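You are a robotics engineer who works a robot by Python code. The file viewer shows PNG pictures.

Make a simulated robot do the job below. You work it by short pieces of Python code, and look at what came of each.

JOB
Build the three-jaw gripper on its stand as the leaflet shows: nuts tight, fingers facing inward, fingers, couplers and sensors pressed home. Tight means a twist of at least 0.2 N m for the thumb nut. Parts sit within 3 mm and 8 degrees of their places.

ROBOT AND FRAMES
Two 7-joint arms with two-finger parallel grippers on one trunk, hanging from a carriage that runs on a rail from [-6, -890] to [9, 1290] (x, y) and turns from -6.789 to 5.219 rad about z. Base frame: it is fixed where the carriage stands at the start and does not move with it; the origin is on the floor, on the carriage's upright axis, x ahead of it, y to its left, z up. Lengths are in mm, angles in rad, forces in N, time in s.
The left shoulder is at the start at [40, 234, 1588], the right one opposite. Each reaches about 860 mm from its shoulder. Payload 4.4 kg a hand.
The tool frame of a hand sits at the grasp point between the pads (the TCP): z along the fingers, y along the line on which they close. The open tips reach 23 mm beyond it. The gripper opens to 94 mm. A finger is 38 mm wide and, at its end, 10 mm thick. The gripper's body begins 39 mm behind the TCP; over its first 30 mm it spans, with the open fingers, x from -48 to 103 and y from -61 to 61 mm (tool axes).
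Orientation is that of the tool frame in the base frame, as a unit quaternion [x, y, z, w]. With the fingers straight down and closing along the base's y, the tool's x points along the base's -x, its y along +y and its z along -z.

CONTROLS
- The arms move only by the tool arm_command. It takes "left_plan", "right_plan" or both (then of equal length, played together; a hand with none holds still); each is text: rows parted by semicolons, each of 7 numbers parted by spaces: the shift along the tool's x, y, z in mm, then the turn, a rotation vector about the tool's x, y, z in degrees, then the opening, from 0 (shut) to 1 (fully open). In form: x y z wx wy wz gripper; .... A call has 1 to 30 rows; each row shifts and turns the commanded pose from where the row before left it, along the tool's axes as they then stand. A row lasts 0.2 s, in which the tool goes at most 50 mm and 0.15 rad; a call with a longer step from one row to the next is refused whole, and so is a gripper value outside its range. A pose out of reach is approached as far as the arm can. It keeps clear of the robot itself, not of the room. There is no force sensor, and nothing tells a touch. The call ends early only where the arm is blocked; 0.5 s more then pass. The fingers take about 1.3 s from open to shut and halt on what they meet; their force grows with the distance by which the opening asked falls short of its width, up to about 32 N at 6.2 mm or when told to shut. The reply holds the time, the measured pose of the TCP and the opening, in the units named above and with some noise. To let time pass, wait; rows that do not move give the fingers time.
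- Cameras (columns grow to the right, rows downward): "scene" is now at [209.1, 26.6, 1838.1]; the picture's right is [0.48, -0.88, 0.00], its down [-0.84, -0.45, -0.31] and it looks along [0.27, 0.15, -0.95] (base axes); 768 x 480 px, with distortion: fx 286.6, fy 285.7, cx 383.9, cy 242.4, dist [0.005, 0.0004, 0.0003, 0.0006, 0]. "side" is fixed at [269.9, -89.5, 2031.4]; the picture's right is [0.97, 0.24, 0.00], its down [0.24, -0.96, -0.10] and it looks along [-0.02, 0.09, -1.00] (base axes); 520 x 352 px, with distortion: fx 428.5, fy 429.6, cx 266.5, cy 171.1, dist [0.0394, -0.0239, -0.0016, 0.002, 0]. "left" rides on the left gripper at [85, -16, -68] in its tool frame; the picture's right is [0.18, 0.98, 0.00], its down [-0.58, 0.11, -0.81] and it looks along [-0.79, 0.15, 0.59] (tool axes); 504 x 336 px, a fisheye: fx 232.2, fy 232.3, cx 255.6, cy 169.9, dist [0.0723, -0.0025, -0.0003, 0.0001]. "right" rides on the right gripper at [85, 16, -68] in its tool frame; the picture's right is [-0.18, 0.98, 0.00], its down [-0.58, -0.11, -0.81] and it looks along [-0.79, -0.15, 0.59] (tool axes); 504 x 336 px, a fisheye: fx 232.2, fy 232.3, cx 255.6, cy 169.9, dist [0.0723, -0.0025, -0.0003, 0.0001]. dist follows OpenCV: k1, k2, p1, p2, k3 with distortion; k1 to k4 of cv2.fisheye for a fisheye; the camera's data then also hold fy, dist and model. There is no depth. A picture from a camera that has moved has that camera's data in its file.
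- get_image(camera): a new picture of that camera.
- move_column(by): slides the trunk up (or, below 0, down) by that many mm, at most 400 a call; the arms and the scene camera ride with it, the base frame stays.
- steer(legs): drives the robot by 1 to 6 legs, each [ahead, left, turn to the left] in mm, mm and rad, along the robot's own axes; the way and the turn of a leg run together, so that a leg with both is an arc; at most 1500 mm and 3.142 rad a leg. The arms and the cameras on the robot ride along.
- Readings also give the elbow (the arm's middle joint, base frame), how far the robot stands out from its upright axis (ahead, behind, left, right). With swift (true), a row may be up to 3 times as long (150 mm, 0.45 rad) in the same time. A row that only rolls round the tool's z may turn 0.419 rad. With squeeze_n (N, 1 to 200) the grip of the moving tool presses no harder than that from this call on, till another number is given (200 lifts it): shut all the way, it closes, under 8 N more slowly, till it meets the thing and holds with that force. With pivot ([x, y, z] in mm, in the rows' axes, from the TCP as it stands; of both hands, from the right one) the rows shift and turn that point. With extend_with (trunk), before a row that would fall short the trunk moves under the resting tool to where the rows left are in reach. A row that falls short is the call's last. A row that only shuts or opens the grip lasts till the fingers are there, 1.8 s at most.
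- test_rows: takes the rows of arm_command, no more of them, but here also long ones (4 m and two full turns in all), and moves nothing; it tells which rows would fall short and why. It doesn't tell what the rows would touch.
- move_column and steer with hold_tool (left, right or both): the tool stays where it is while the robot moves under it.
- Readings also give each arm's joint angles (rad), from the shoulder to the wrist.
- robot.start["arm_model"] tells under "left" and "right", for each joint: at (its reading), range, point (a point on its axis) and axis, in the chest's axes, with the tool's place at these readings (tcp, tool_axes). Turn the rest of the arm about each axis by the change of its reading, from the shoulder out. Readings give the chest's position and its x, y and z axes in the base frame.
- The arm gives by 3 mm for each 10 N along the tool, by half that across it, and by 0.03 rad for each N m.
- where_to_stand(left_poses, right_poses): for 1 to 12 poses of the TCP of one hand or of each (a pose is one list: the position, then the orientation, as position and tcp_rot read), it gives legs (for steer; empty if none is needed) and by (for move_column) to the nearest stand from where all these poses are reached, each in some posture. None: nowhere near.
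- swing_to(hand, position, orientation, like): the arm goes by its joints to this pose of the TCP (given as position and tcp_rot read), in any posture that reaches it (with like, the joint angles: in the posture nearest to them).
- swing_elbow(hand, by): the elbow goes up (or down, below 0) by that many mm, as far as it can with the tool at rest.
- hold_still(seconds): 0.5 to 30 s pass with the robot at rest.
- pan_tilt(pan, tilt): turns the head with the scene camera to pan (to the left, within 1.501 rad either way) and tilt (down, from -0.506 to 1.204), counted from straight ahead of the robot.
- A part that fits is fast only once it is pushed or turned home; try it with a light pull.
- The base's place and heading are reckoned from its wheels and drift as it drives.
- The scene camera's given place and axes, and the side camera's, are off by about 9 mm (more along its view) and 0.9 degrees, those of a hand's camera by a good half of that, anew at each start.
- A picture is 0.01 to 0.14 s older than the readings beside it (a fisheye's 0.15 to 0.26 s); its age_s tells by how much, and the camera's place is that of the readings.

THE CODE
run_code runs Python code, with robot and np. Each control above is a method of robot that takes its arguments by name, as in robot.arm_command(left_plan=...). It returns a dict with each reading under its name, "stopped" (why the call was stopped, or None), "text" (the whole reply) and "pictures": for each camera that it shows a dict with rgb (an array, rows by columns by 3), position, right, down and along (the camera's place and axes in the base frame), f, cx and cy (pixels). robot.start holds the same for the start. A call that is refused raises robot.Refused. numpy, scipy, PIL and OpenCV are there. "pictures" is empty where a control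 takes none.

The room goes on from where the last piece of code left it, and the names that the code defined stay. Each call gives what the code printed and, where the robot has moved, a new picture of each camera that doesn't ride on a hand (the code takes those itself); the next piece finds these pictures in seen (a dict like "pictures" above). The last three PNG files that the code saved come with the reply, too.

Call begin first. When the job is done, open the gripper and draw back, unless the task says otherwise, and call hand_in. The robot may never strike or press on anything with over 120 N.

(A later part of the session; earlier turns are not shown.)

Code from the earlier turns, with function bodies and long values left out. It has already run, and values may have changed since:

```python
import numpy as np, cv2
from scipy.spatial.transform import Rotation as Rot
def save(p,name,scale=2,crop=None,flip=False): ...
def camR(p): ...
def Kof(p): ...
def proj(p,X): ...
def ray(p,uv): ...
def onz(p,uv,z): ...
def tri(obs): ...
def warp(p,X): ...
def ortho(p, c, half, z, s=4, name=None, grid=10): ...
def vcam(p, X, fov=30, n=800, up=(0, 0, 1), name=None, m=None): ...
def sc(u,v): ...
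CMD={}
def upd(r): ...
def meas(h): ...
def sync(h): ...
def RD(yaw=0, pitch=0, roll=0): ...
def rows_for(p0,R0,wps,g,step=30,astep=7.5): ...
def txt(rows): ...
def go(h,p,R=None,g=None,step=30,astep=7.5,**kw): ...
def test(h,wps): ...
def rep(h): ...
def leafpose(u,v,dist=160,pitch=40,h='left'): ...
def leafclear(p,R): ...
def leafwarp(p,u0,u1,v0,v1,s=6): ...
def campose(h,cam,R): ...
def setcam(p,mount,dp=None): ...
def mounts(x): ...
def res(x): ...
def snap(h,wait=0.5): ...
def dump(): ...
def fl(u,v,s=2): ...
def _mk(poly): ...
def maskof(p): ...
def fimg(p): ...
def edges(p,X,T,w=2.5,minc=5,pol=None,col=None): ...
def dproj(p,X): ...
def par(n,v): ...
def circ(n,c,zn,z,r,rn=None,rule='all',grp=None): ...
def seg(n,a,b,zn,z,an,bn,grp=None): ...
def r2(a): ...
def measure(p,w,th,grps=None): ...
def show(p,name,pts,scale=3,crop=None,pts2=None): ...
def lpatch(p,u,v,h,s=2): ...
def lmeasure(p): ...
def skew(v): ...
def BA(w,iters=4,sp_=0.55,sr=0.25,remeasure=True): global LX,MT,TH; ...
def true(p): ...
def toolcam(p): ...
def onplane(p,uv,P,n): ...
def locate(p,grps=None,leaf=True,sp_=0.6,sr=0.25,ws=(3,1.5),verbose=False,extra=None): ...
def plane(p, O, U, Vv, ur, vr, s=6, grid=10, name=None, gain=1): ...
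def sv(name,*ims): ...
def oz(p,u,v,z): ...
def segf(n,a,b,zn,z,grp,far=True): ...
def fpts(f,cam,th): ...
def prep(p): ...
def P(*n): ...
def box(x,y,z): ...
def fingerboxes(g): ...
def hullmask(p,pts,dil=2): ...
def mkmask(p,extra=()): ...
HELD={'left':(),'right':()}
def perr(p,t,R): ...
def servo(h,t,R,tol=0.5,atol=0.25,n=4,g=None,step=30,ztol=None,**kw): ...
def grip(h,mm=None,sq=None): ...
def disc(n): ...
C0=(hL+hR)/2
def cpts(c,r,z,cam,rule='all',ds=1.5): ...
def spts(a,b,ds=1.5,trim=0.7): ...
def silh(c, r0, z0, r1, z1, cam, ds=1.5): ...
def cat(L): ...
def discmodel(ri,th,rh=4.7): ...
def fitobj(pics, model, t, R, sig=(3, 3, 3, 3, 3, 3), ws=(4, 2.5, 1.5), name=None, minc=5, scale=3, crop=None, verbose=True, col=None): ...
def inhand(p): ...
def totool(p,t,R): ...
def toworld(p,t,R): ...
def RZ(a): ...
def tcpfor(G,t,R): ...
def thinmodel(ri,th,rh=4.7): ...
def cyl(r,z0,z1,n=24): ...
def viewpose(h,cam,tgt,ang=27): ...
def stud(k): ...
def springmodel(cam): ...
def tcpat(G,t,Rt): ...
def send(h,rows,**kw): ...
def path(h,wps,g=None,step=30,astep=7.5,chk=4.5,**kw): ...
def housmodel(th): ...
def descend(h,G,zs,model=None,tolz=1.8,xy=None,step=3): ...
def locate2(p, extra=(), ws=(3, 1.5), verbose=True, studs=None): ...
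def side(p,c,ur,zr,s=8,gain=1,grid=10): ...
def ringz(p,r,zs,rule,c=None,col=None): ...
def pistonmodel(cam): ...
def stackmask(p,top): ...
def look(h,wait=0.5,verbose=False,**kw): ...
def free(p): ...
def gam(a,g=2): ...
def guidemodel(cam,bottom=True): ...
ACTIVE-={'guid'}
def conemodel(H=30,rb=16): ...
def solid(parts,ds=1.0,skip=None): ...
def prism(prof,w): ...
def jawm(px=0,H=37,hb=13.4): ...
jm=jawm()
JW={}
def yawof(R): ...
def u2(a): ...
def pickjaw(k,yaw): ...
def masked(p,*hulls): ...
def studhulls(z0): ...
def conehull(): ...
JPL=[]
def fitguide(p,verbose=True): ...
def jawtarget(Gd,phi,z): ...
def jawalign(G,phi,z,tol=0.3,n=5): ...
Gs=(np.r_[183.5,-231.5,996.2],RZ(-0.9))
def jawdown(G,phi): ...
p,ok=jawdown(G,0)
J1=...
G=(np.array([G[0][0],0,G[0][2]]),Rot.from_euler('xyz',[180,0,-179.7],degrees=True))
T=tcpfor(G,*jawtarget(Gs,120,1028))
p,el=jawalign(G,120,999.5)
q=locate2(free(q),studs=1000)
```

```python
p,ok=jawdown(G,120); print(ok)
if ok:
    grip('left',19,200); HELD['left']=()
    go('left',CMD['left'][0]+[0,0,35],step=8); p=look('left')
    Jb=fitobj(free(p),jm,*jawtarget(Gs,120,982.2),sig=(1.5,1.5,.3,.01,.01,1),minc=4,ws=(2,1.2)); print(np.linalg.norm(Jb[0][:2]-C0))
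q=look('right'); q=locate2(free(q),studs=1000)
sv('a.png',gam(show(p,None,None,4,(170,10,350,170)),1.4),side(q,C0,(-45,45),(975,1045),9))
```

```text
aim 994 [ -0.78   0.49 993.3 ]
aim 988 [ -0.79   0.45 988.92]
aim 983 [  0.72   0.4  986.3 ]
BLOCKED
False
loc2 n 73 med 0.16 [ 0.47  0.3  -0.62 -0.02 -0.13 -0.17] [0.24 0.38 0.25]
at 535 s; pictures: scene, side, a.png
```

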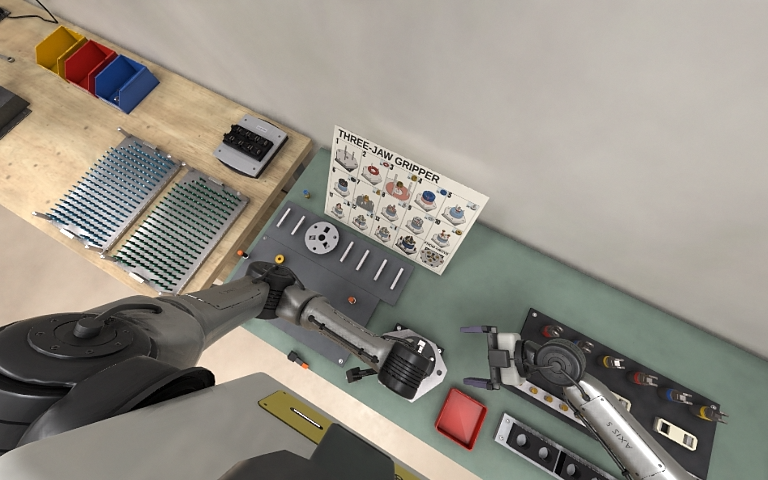

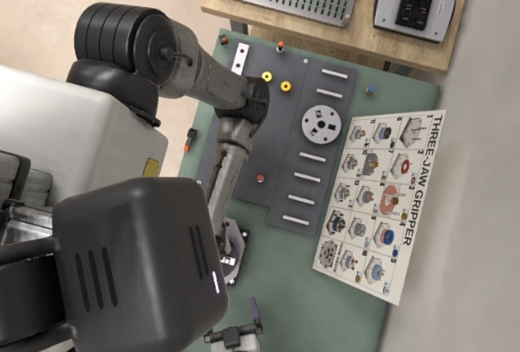

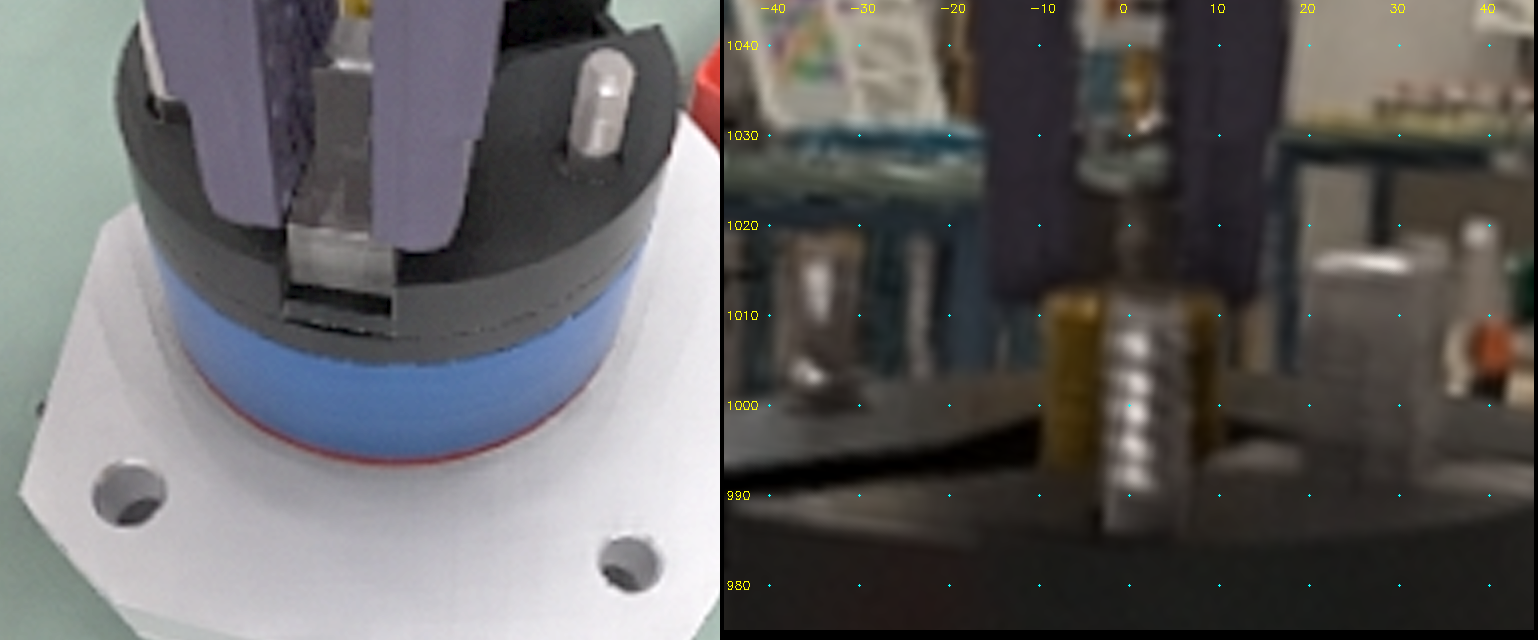

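```python
t,R=jawtarget(fitguide(p),120,0)
print(CMD['left'][0]-p['t'],R.inv().apply(CMD['left'][0]-p['t']))
fitobj(inhand(p),jm,*G,sig=(1,.7,.4,.3,.7,.5),minc=3,ws=(2,1.2))
go('left',CMD['left'][0]+R.apply([-0.3,-0.9,0]),step=1,chk=7)
p=look('left'); tw=toworld(p,*G); t,R=jawtarget(fitguide(p,False),120,0); print(R.inv().apply(tw[0]-t),R.inv().apply(CMD['left'][0]-p['t']))
go('left',CMD['left'][0]+R.apply([0,0,-2]),step=1,chk=7)
p=look('left'); tw=toworld(p,*G); t,R=jawtarget(fitguide(p,False),120,0); print(R.inv().apply(tw[0]-t),R.inv().apply(CMD['left'][0]-p['t']))
save(gam(p['rgb'],1.4),'a.png',6,(190,40,330,160),flip=True)
```

```text
fit t [ 183.27 -231.49  996.17] drot [ 0.03 -0.01  0.42] n 101 med 0.15 sd [0.1  0.1  0.16] [0.13 0.14 0.29]
[-1.34  1.09 -1.53] [-1.61 -0.63 -1.53]
fit t [-6.31  0.24 44.6 ] drot [ 0.01  0.91 -0.12] n 47 med 0.29 sd [0.29 0.17 0.37] [0.29 0.54 0.46]
[  0.88   0.2  986.12] [-2.08 -1.41 -1.34]
[  1.96   0.09 984.97] [-3.   -1.32 -2.17]
at 537 s; pictures: scene, side, a.png
```

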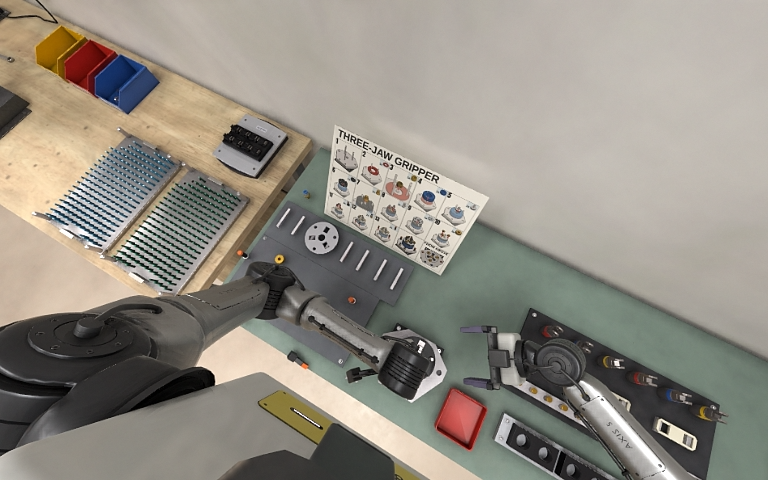

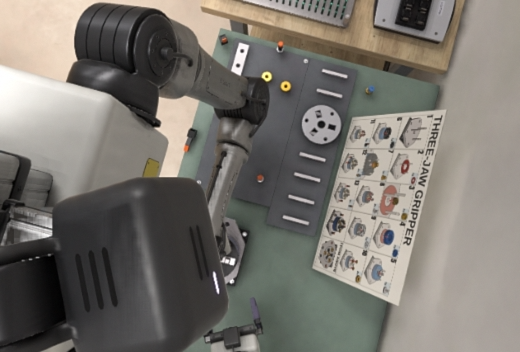

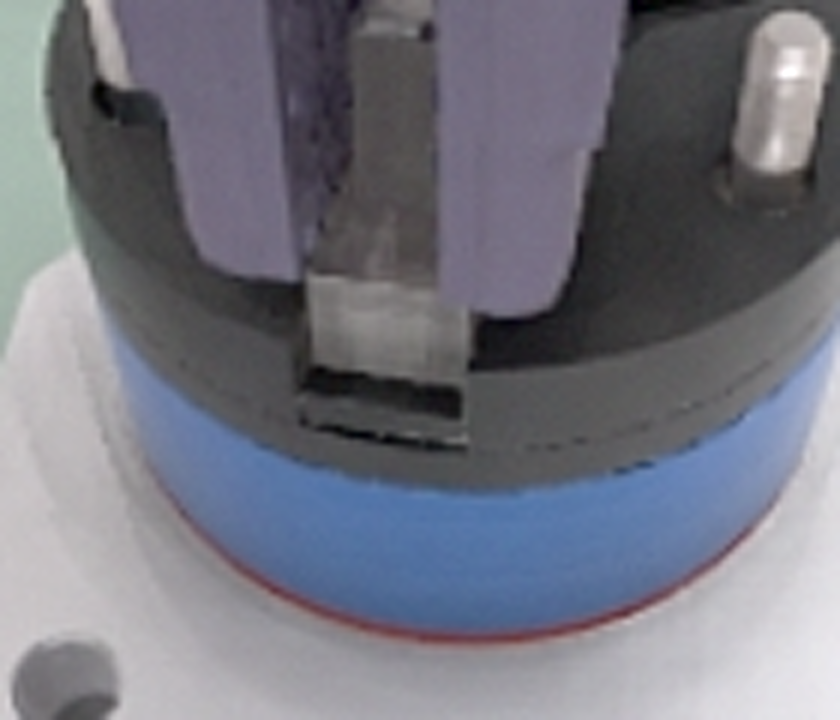

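```python
fitobj(inhand(p),jm,*G,sig=(2,.7,.6,.3,4,.5),minc=3,ws=(3,2,1.2))
go('left',CMD['left'][0]+R.apply([0.8,0.9,6]),step=1.5,chk=7)
go('left',CMD['left'][0]+R.apply([0,0,12]),step=3,chk=7)
p=look('left'); q=look('right'); q=locate2(free(q),studs=1000)
G2=fitobj(inhand(p),jm,*G,sig=(2,.7,.6,.3,4,.5),minc=3,ws=(3,2,1.2),name='b.png',scale=7)
save(gam(p['rgb'],1.4),'a.png',6,(190,40,330,160),flip=True)
```

```text
fit t [-4.65  0.29 44.63] drot [-0.01  5.58 -0.18] n 48 med 0.14 sd [0.38 0.18 0.54] [0.29 0.74 0.45]
loc2 n 78 med 0.12 [ 0.1   0.28 -0.54  0.02 -0.17 -0.14] [0.24 0.36 0.25]
fit t [-4.67  0.26 44.56] drot [-0.    5.31 -0.19] n 47 med 0.13 sd [0.37 0.17 0.53] [0.29 0.71 0.45]
at 541 s; pictures: scene, side, b.png, a.png
```

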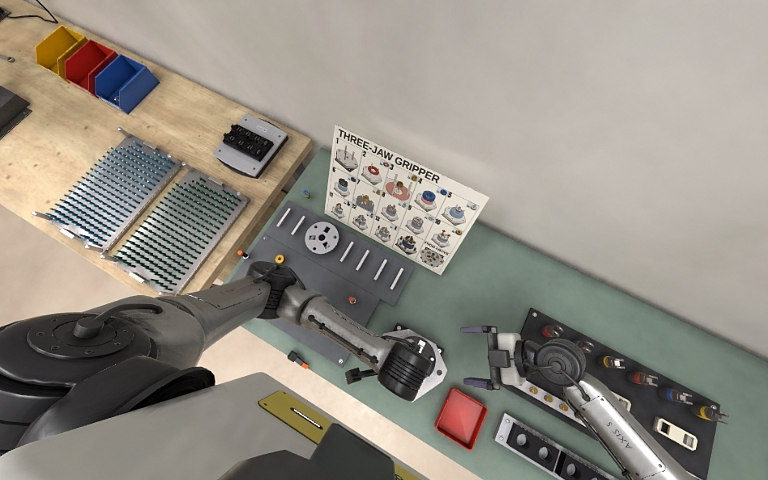

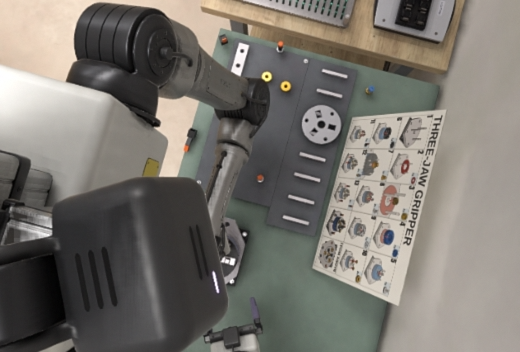

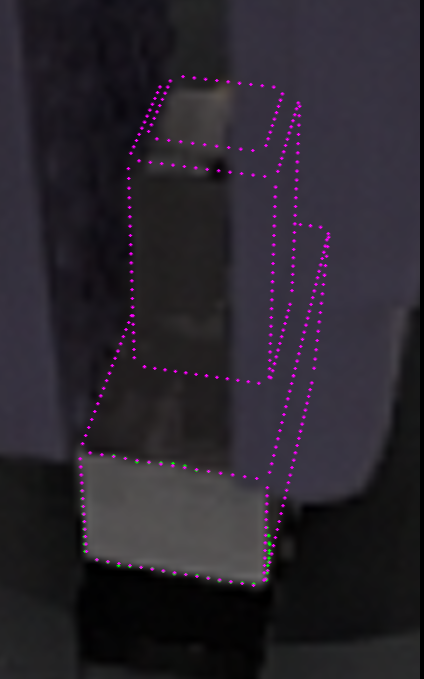

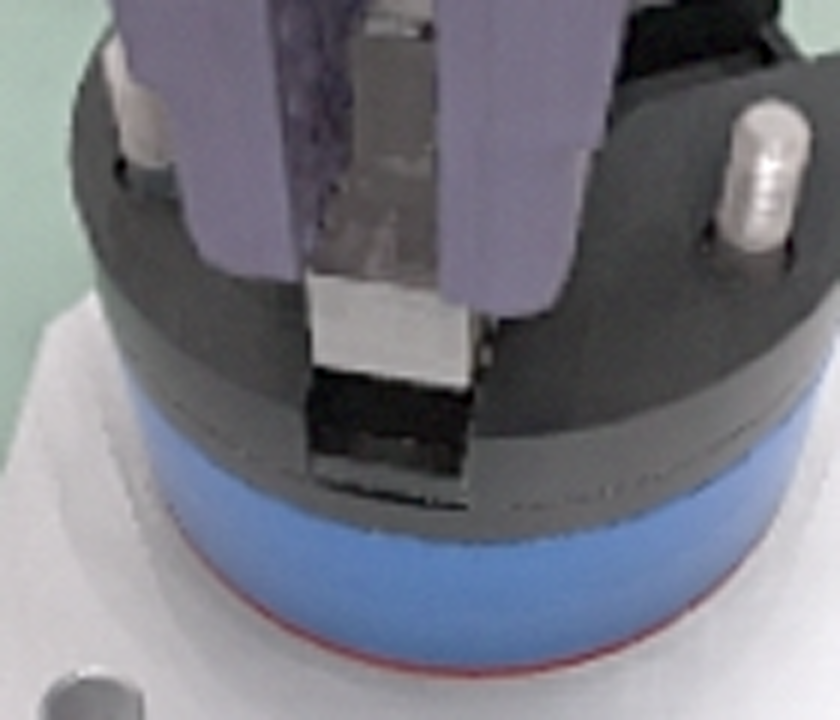

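```python
def jawtarget(Gd,phi,z,r=28.2):
    a=yawof(Gd[1])+phi; return np.r_[Gd[0][:2],z]+r*u2(a),RZ(a+180)
G=(G2[0]+[-0.2,-0.1,0.1],Rot.from_euler('y',-0.6,degrees=True)*G2[1])
p=look('left'); tw=toworld(p,*G); T=tcpfor(G,*jawtarget(fitguide(p),120,1000))
CMD['left']=(p['t'],p['Rw']); go('left',*T,step=4)
p,el=jawalign(G,120,999)
p,ok=jawdown(G,120); print(ok)
if ok:
    grip('left',19,200); HELD['left']=()
    go('left',CMD['left'][0]+[0,0,35],step=8); p=look('left')
    Jb=fitobj(free(p),jm,*jawtarget(Gs,120,982.2),sig=(1.5,1.5,.3,.01,.01,1),minc=4,ws=(2,1.2)); print(np.linalg.norm(Jb[0][:2]-C0))
q=look('right'); q=locate2(free(q),studs=1000)
sv('a.png',gam(show(p,None,None,4,(170,10,350,170)),1.4),side(q,C0,(-45,45),(975,1045),9))
```

```text
fit t [ 183.35 -231.47  996.13] drot [0.02 0.   0.29] n 105 med 0.15 sd [0.1  0.1  0.16] [0.13 0.14 0.18]
jaw err (inward,lat,z) [0.12 0.1  1.33] rot [ 0.06 -0.07 -0.06]
jaw err (inward,lat,z) [ 0.28 -0.87 -0.51] rot [ 0.08 -0.08 -0.09]
jaw err (inward,lat,z) [-0.69 -0.02  0.33] rot [ 0.08 -0.08  0.07]
aim 994 [  0.33   0.1  994.03]
aim 988 [  0.53   0.22 987.96]
aim 983 [ -0.46   0.03 982.12]
aim 981 [  0.74   0.2  981.99]
True
gap 19.3
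fit t [ 169.38 -206.68  982.04] drot [-0.   -0.    0.43] n 205 med 0.36 sd [0.14 0.17 0.26] [0.01 0.01 0.32]
28.327007894995297
loc2 n 77 med 0.13 [ 0.16  0.23 -0.52  0.   -0.13 -0.14] [0.24 0.37 0.25]
at 555 s; pictures: scene, side, a.png
```

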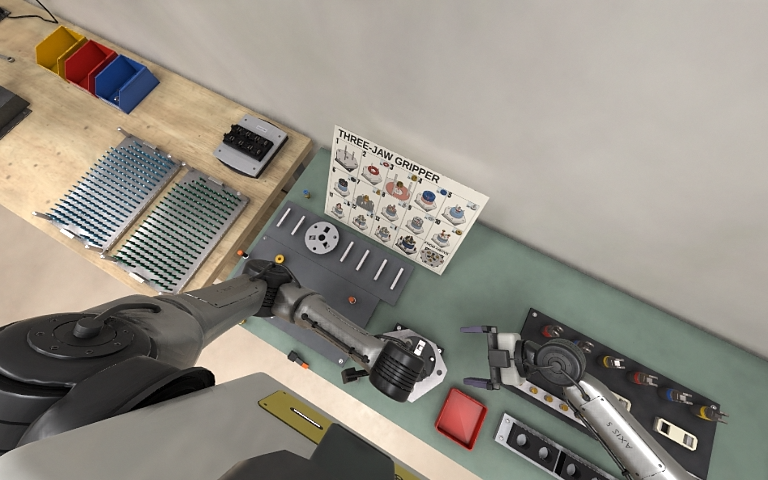

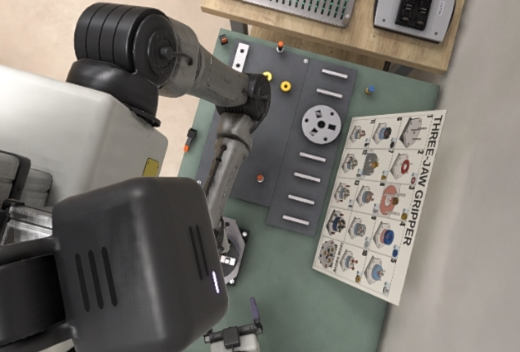

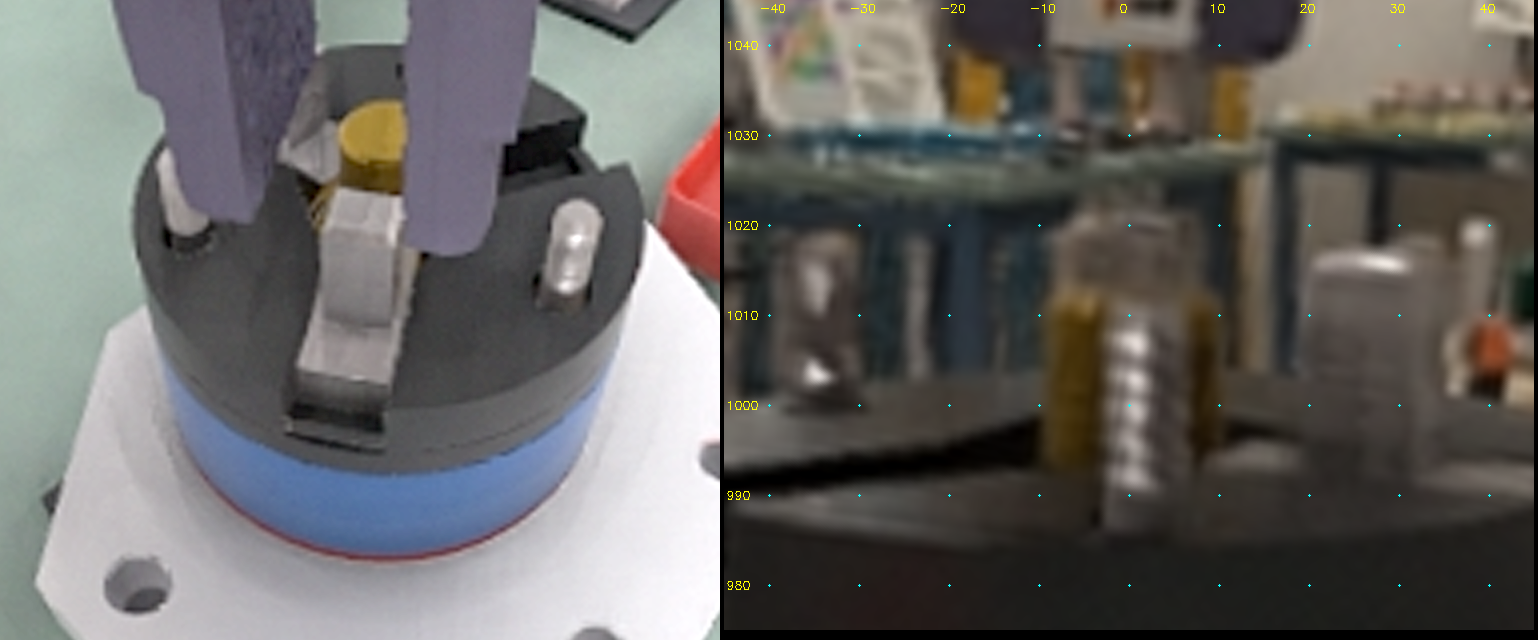

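```python
JPL.append(Jb[0]+Jb[1].apply(box((-6.5,6.5),(-6.5,6.5),(13,37))))
go('left',CMD['left'][0]+[0,0,5],RD(-60)); go('left',(100,-120,1030),RD(-75))
G=pickjaw(3,yawof(JW[3][1]))
G=(np.array([G[0][0]+0.4,0,G[0][2]]),Rot.from_euler('xyz',[180,0,-179.7],degrees=True))
T=tcpfor(G,*jawtarget(Gs,240,1029))
wp=[((120,-120,1040),RD(-40)),((160,-150,1074),RD(0)),((165,-230,1074),RD(40)),T]
print(test('left',wp+[tcpfor(G,*jawtarget(Gs,240,981))]))
```

```text
servo left err [ 1.65 -0.29 -0.92] rot [ 0.07 -0.13 -0.11] sd [0.11 0.25 0.27]
 servo left err [-0.49 -0.37 -0.04] rot [-0.08  0.29 -0.09] sd [0.11 0.25 0.24]
fit t [  58.67 -117.46  880.08] drot [-0.   -0.    0.79] n 254 med 0.31 sd [0.07 0.14 0.18] [0.01 0.01 0.23]
 servo left err [ 0.02 -0.17  0.95] rot [-0.19  0.25 -0.15] sd [0.1  0.43 0.45]
 servo left err [-0.13 -0.37  0.47] rot [ 0.12 -0.12  0.38] sd [0.09 0.38 0.41]
fit t [-6.24  0.28 44.95] drot [ 0.   -0.    0.63] n 229 med 0.22 sd [0.22 0.05 0.23] [0.01 0.01 0.23]
gap 11.2
fit t [-7.75  0.34 44.82] drot [-0.04 -0.37 -0.09] n 38 med 0.30 sd [0.31 0.17 0.37] [0.3  0.59 0.47]
every row is in reach
at 566 s; pictures: scene, side, a.png
```

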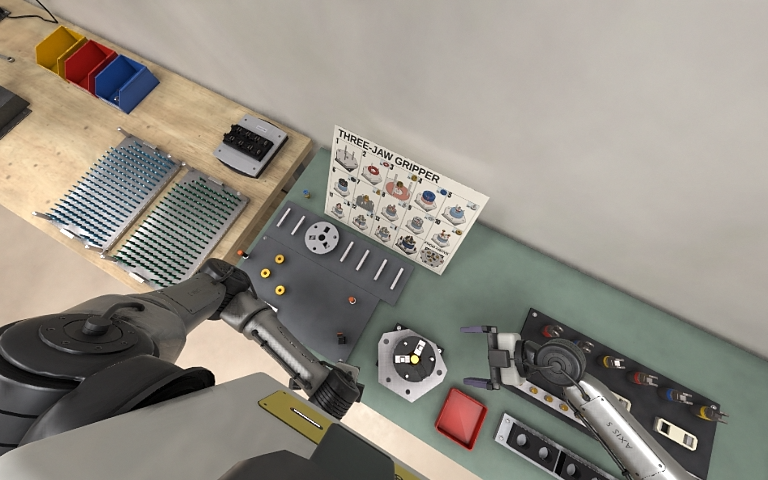

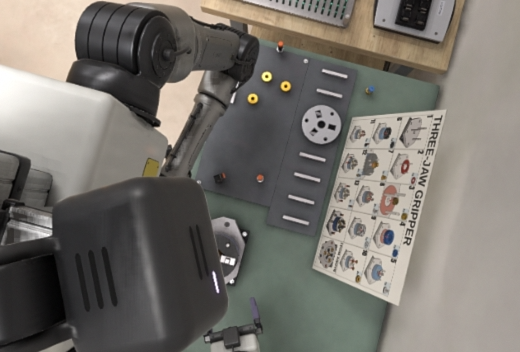

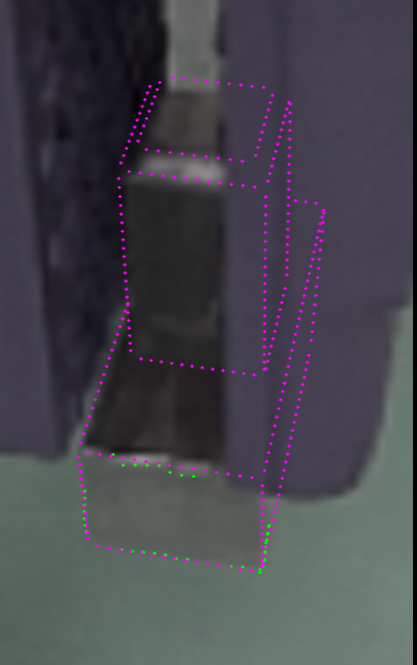

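```python
G=(np.array([-6.4,0.1,44.95]),G[1])
T=tcpfor(G,*jawtarget(Gs,240,1029))
go('left',CMD['left'][0]+[0,0,30])
path('left',wp[:3]+[T],step=20); rep('left')
go('left',*tcpfor(G,*jawtarget(Gs,240,1001)),step=8)
p,el=jawalign(G,240,999.5)
fitobj(inhand(p),jm,*G,sig=(1,.7,.3,.3,.7,.5),minc=3,ws=(2,1.2))
q=look('right'); q=locate2(free(q),studs=1000)
sv('b.png',gam(show(p,None,None,4,(170,10,350,170)),1.4),side(q,C0,(-55,40),(975,1045),9))
```

```text
left pos [ 167.  -261.9 1073.3] err [ 1.15 -0.64 -0.65] rot err [ 0.11 -0.2   0.19] gap 11.2 q [0.25, 0.028, -1.393, 2.005, 0.278, -2.011, 2.55] chest z 1487.8
jaw err (inward,lat,z) [0.02 1.08 2.1 ] rot [0.09 0.   0.35]
jaw err (inward,lat,z) [-0.17 -1.15 -0.2 ] rot [0.13 0.   0.45]
jaw err (inward,lat,z) [-0.65  0.38  0.41] rot [ 0.08 -0.02 -0.04]
jaw err (inward,lat,z) [ 0.31 -0.24 -0.02] rot [ 0.1  -0.    0.04]
fit t [-7.59  0.16 44.79] drot [ 0.02  0.66 -0.22] n 47 med 0.16 sd [0.25 0.15 0.28] [0.29 0.52 0.44]
loc2 n 76 med 0.09 [ 0.21  0.15 -0.5  -0.01 -0.12 -0.13] [0.22 0.36 0.25]
at 577 s; pictures: scene, side, b.png
```

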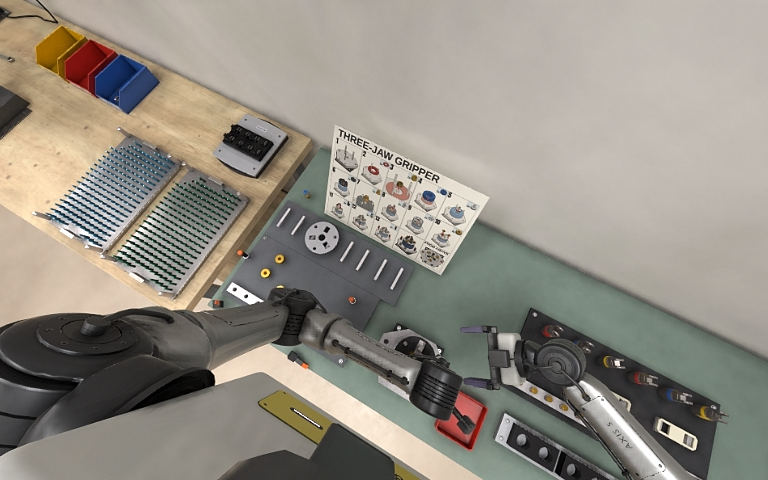

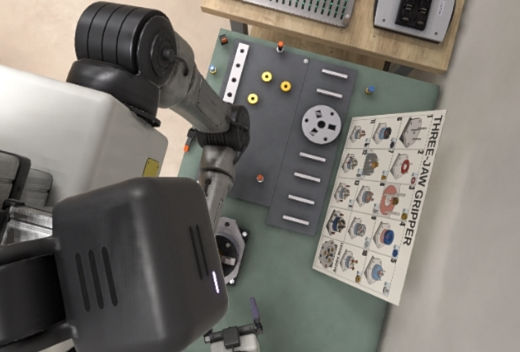

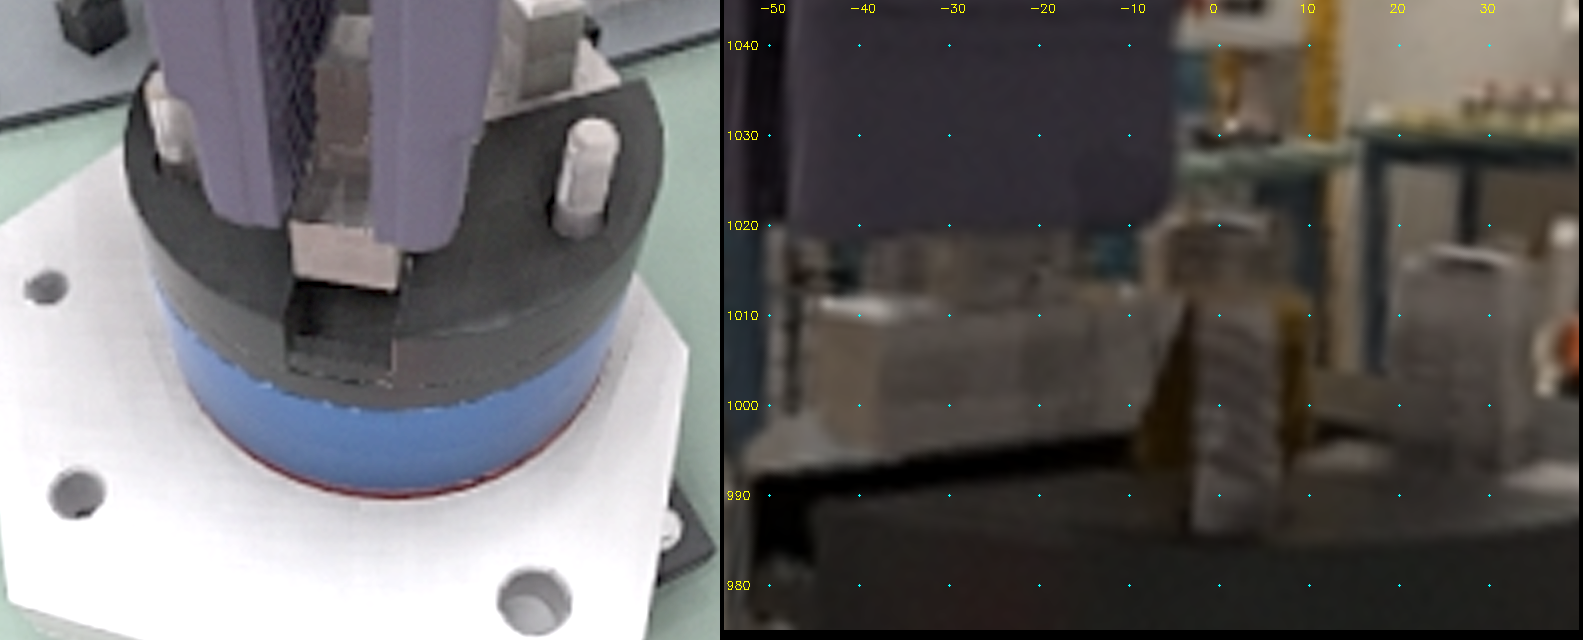

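```python
G=(np.array([-7.0,0.1,44.9]),G[1])
p,ok=jawdown(G,240); print(ok)
if ok:
    grip('left',19,200); HELD['left']=()
    go('left',CMD['left'][0]+[0,0,35],step=8); p=look('left')
    Jc=fitobj(free(p),jm,*jawtarget(Gs,240,982.2),sig=(1.5,1.5,.3,.01,.01,1),minc=4,ws=(2,1.2)); print(np.linalg.norm(Jc[0][:2]-C0))
q=look('right'); q=locate2(free(q),studs=1000)
sv('a.png',gam(show(p,None,None,4,(170,10,350,170)),1.4),side(q,C0,(-50,50),(975,1045),8))
```

```text
aim 994 [ -0.12   0.19 993.64]
aim 988 [  0.56  -0.12 987.57]
aim 983 [ -0.05  -0.29 983.85]
aim 981 [ -0.14  -0.54 982.08]
True
gap 19.2
fit t [ 169.17 -255.01  981.82] drot [ 0.  -0.  -0.1] n 197 med 0.36 sd [0.08 0.2  0.26] [0.01 0.01 0.32]
27.541755448295238
loc2 n 80 med 0.15 [ 0.21  0.14 -0.48  0.01 -0.14 -0.09] [0.23 0.37 0.26]
at 587 s; pictures: scene, side, a.png
```

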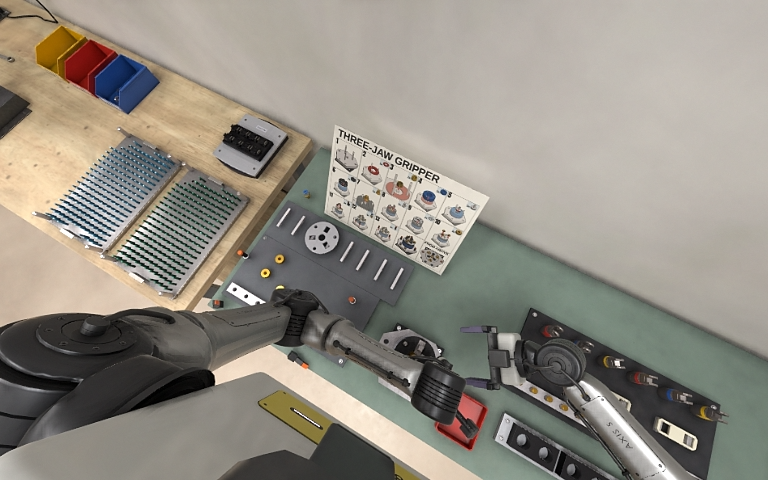

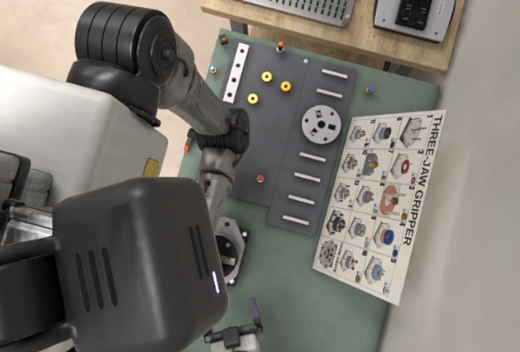

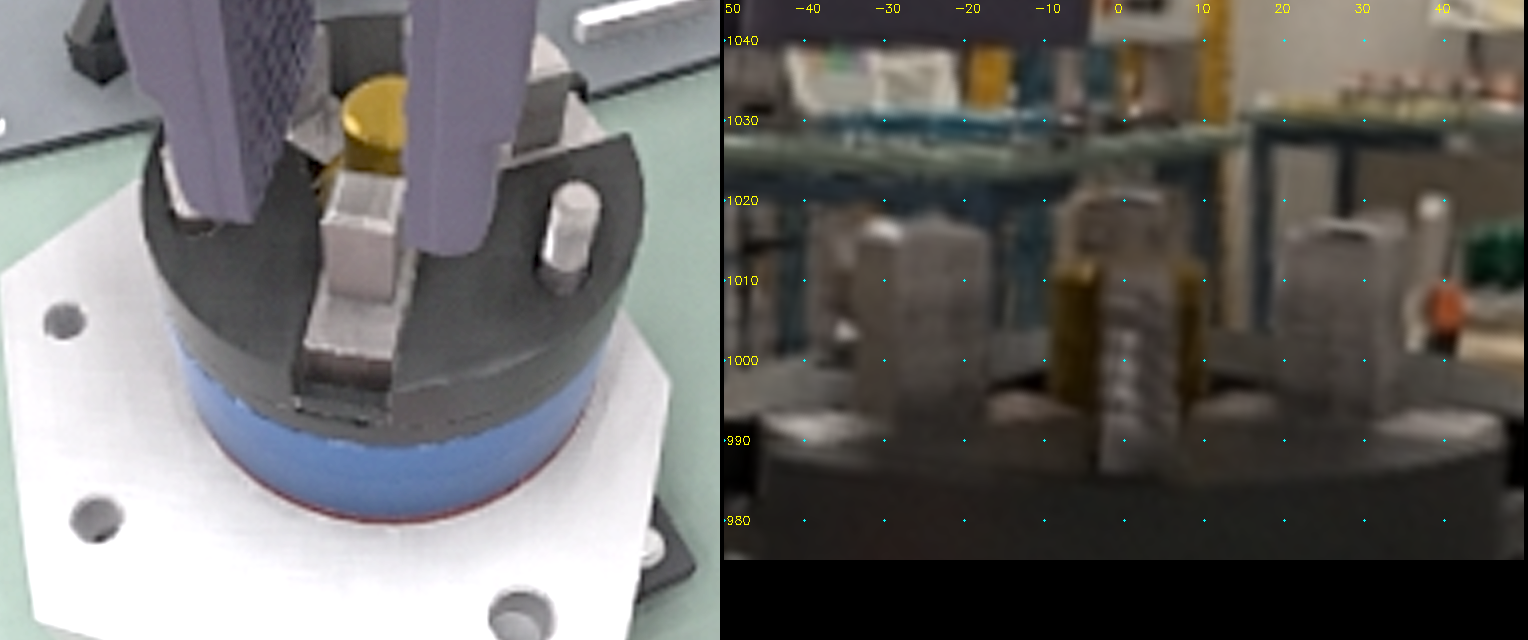

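```python
JPL.append(Jc[0]+Jc[1].apply(box((-6.5,6.5),(-6.5,6.5),(13,37))))
go('left',CMD['left'][0]+[0,0,12]); go('left',(220,-80,1070),RD(40)); go('left',(300,150,1050),RD(60))
cc=disc('cov')[0]; CORN=np.array([-19,0,21.7])
def covpose(c,zc,yaw):
    R=RD(yaw,-45); return np.r_[c,zc]+31*u2(yaw+90)-R.apply(CORN),R
for yaw in (90,120,60):
    a_=covpose(cc,900,yaw);b_=covpose(C0,1012,yaw)
    print(yaw,a_[0],b_[0],test('left',[(a_[0]+[0,0,80],a_[1]),a_,(a_[0]+[0,0,140],a_[1]),(b_[0]+[0,0,30],b_[1]),b_]))
```

```text
90 [325.17 168.29 928.78] [ 152.28 -229.45 1040.78] every row is in reach
120 [328.37 152.53 928.78] [ 155.48 -245.2  1040.78] every row is in reach
60 [330.28 183.53 928.78] [ 157.39 -214.2  1040.78] every row is in reach
at 591 s; pictures: scene, side
```

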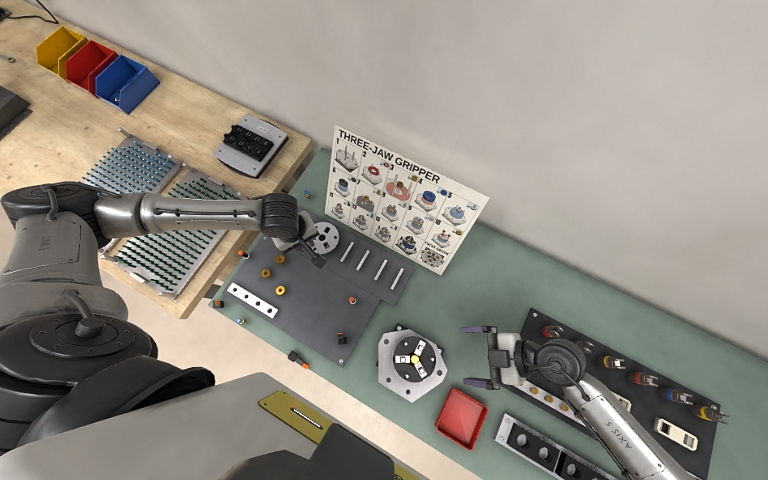

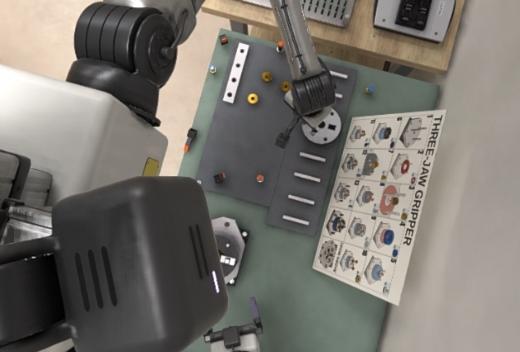

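```python
T=covpose(cc,925,89.5)
go('left',T[0]+[0,0,60],T[1],g=52/94); rep('left')
p=servo('left',*T,n=3,step=10)
T=covpose(cc,909,89.5)
p=servo('left',*T,n=3,step=5)
def covermodel(cam,th=6):
    L=[cpts((0,0),52.2,0,cam,'far',2.5),cpts((0,0),52.1,-th,cam,'near',2.5),cpts((0,0),10.55,0,cam,'all',1.2)]
    for k in range(3): L.append(cpts(r2(180+120*k)@(41,0),4.65,0,cam))
    return cat(L)
fitobj(free(p),covermodel,np.r_[cc,905.85],RZ(-0.5),name='b.png',scale=4)
show(p,'a.png',p['ee'],2);
```

```text
left pos [ 323.7  170.2 1015.5] err [-1.49  1.64  1.72] rot err [ 0.28 -0.27  0.26] gap 52.2 q [0.105, 1.147, -0.813, 1.717, 1.923, -0.831, 1.482] chest z 1486.8
 servo left err [-1.17  0.48  3.  ] rot [0.02 0.08 0.24] sd [0.08 0.08 0.13]
 servo left err [-0.05  0.64 -0.41] rot [ 0.02  0.04 -0.27] sd [0.07 0.08 0.13]
 servo left err [ 0.43 -0.31 -0.48] rot [ 0.02  0.06 -0.27] sd [0.07 0.08 0.13]
 servo left err [ 0.72 -0.72 -1.28] rot [ 0.02  0.06 -0.28] sd [0.06 0.06 0.11]
 servo left err [-0.43  0.2   0.24] rot [0.04 0.07 0.21] sd [0.06 0.06 0.1 ]
fit t [356.24 166.09 905.6 ] drot [ 0.98 -0.68 -0.22] n 141 med 0.11 sd [0.1  0.11 0.13] [0.45 0.37 0.15]
at 601 s; pictures: scene, side, b.png, a.png
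```

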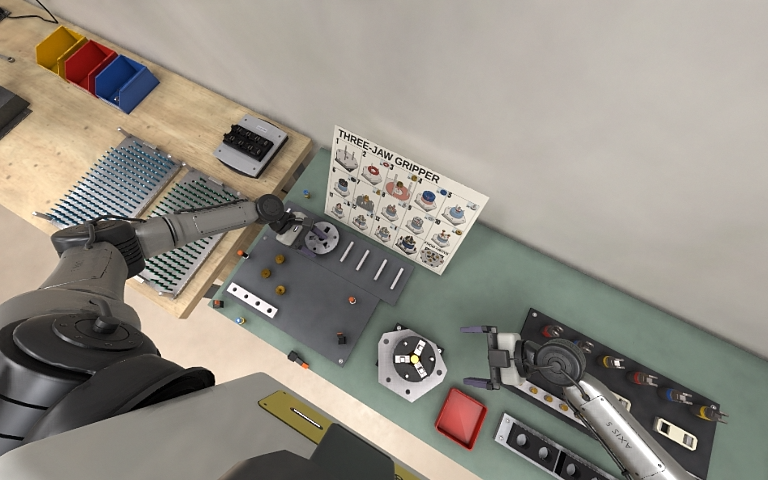

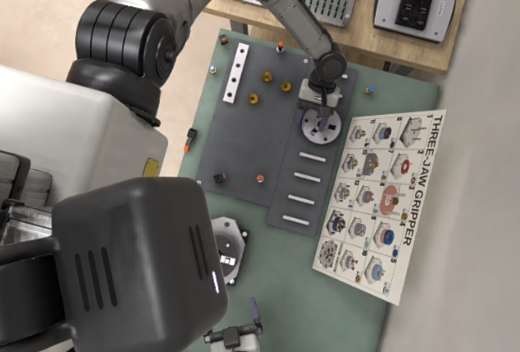

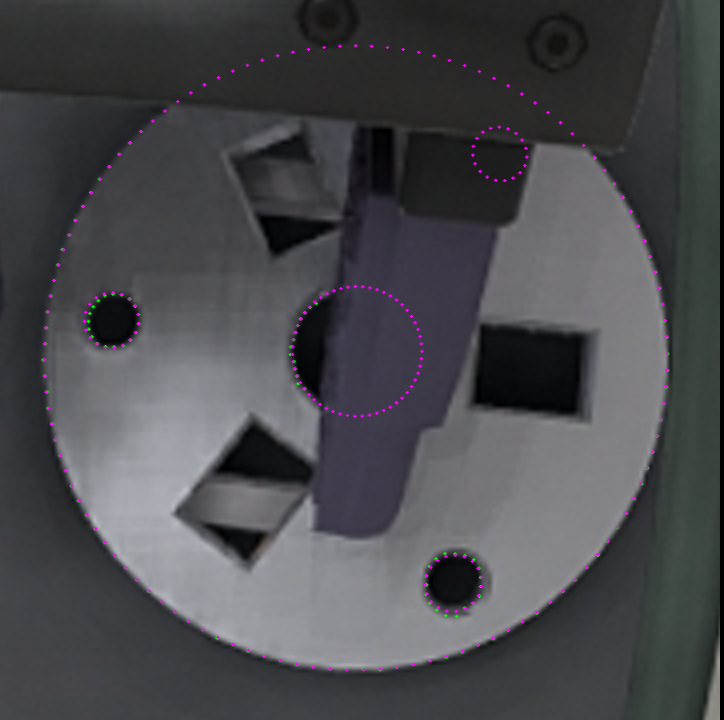

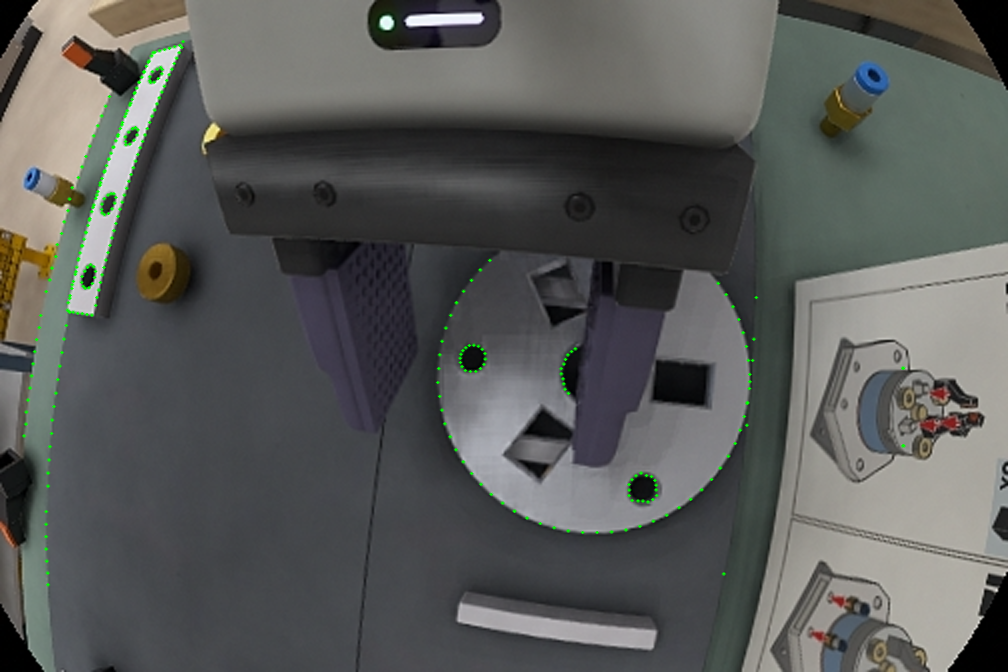

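```python
T=covpose(cc,899.4,89.5)
p=servo('left',*T,n=2,step=2,tol=0.6)
Cw=fitobj(free(p),covermodel,np.r_[cc,905.85],RZ(-0.5),sig=(2,2,1,1,1,2))
G0=totool(p,np.r_[cc,905.85],RZ(-0.5)); print(G0[0])
Gb=fitobj(inhand(p),covermodel,*G0,sig=(3,3,3,5,5,5))
ACTIVE-={'cov'}
grip('left',0,18)
p=look('left')
G=fitobj(inhand(p),covermodel,*G0,sig=(3,3,3,5,5,5),name='a.png',scale=4)
print(p['t']-T[0])
```

```text
servo left err [-0.46  0.34  0.71] rot [0.03 0.11 0.2 ] sd [0.06 0.06 0.09]
fit t [356.29 165.96 905.54] drot [ 1.23 -0.56 -0.26] n 137 med 0.13 sd [0.1  0.11 0.13] [0.41 0.36 0.16]
[-14.58 -31.5   17.92]
fit t [-14.41 -31.54  18.58] drot [ 0.5  -1.78  0.72] n 137 med 0.13 sd [0.13 0.12 0.13] [0.36 0.47 0.28]
gap 42.2
fit t [-14.89 -30.87  18.51] drot [-0.36 -0.84 -1.24] n 117 med 0.10 sd [0.15 0.19 0.13] [0.46 0.45 0.44]
[-0.22  0.3   0.79]
at 605 s; pictures: scene, side, a.png
```

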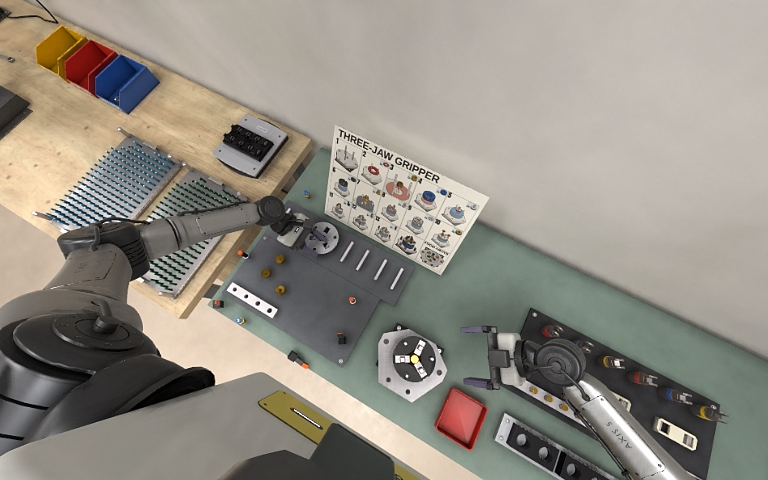

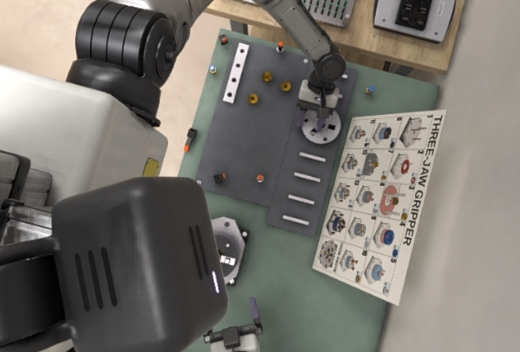

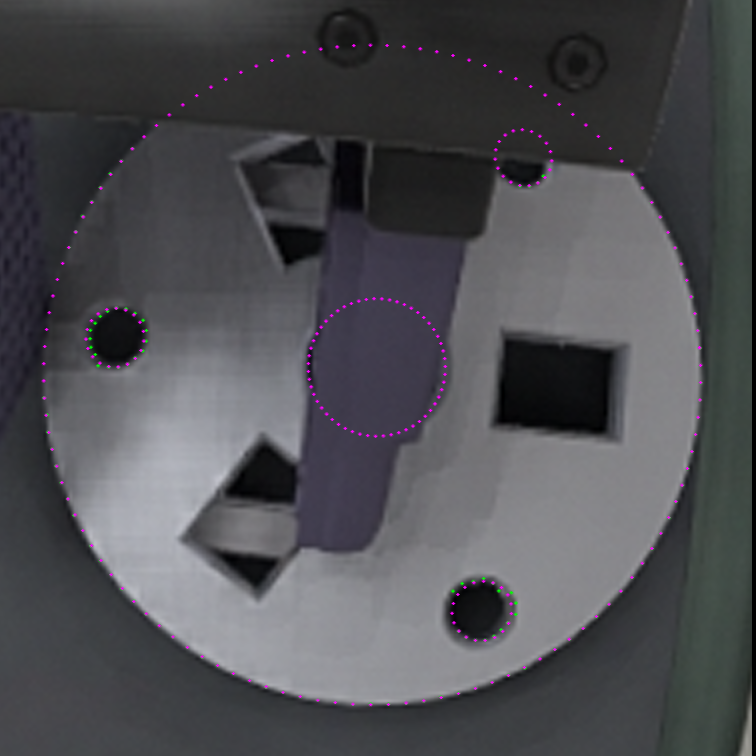

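```python
go('left',CMD['left'][0]+[0,0,10],step=2)
for w in (0.5,3,5):
    p=look('left',wait=w); G1=fitobj(inhand(p),covermodel,*G,sig=(3,3,3,8,8,5),ws=(6,4,2.5,1.5),name='a.png',scale=4); tw=toworld(p,*G1); print(p['gap'],tw[0],tw[1].as_euler('xyz',degrees=True))
```

```text
fit t [-17.41 -30.94  21.24] drot [-1.36 -0.27 -1.14] n 121 med 0.15 sd [0.16 0.16 0.15] [0.43 0.45 0.39]
40.8 [354.96 166.57 911.2 ] [1.27 2.47 0.  ]
fit t [-17.42 -30.86  21.35] drot [-1.12 -0.39 -0.96] n 120 med 0.15 sd [0.16 0.16 0.15] [0.43 0.44 0.38]
40.8 [354.88 166.46 911.1 ] [1.39 2.17 0.04]
fit t [-17.43 -30.9   21.32] drot [-1.17 -0.31 -1.06] n 119 med 0.14 sd [0.16 0.16 0.15] [0.43 0.44 0.38]
40.8 [354.93 166.5  911.1 ] [1.31 2.28 0.09]
at 615 s; pictures: scene, side, a.png
```

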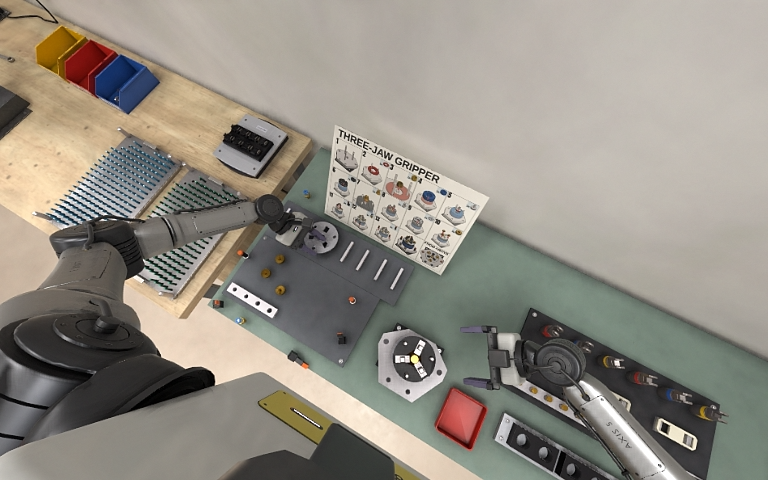

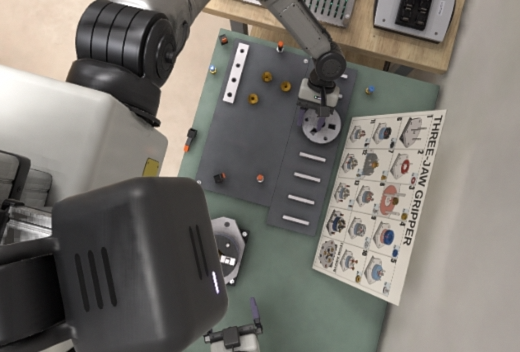

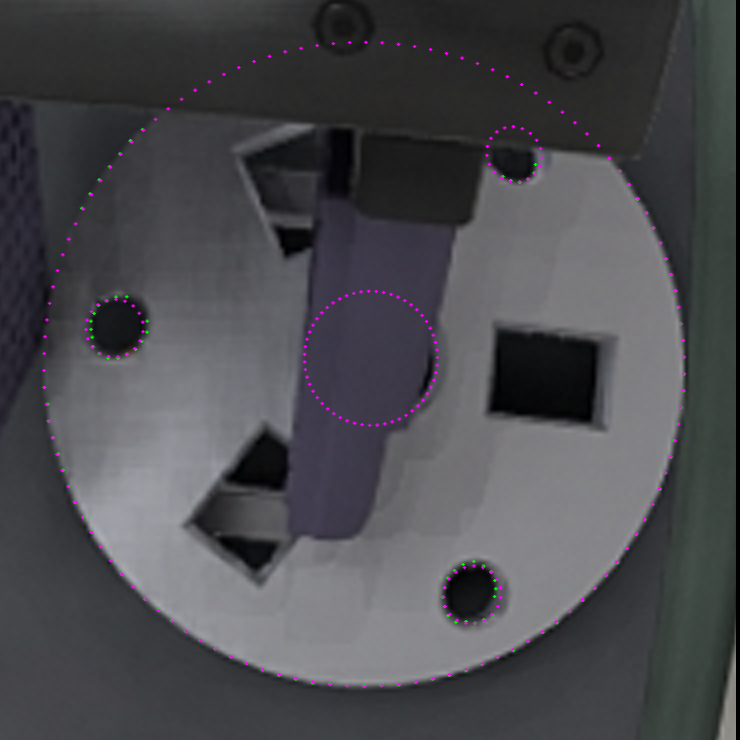

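```python
go('left',CMD['left'][0]+[1.0,0,-7],step=1.5)
grip('left',52,200)
go('left',CMD['left'][0]+[0,0,16],step=4)
grip('left',81,200)
p=look('left')
def covermodel(cam,th=6):
    L=[cpts((0,0),52.2,0,cam,'far',2.5),cpts((0,0),52.1,-th,cam,'near',2.5),cpts((0,0),10.55,0,cam,'all',1.2)]
    for k in range(3): L.append(cpts(r2(180+120*k)@(41,0),4.65,0,cam))
    return cat(L)
Cw=fitobj(free(p),covermodel,np.r_[cc,905.7],RZ(-0.5),sig=(3,3,.2,.1,.1,4),name='b.png',scale=4,ws=(5,3,1.5))
sv('a.png',ortho(p,Cw[0][:2]+[25,0],22,905.85,16,grid=5))
```

```text
gap 51.8
gap 81.1
fit t [357.16 166.74 905.37] drot [ 0.03 -0.02  0.1 ] n 155 med 0.13 sd [0.05 0.05 0.12] [0.1  0.1  0.18]
at 621 s; pictures: scene, side, b.png, a.png
```

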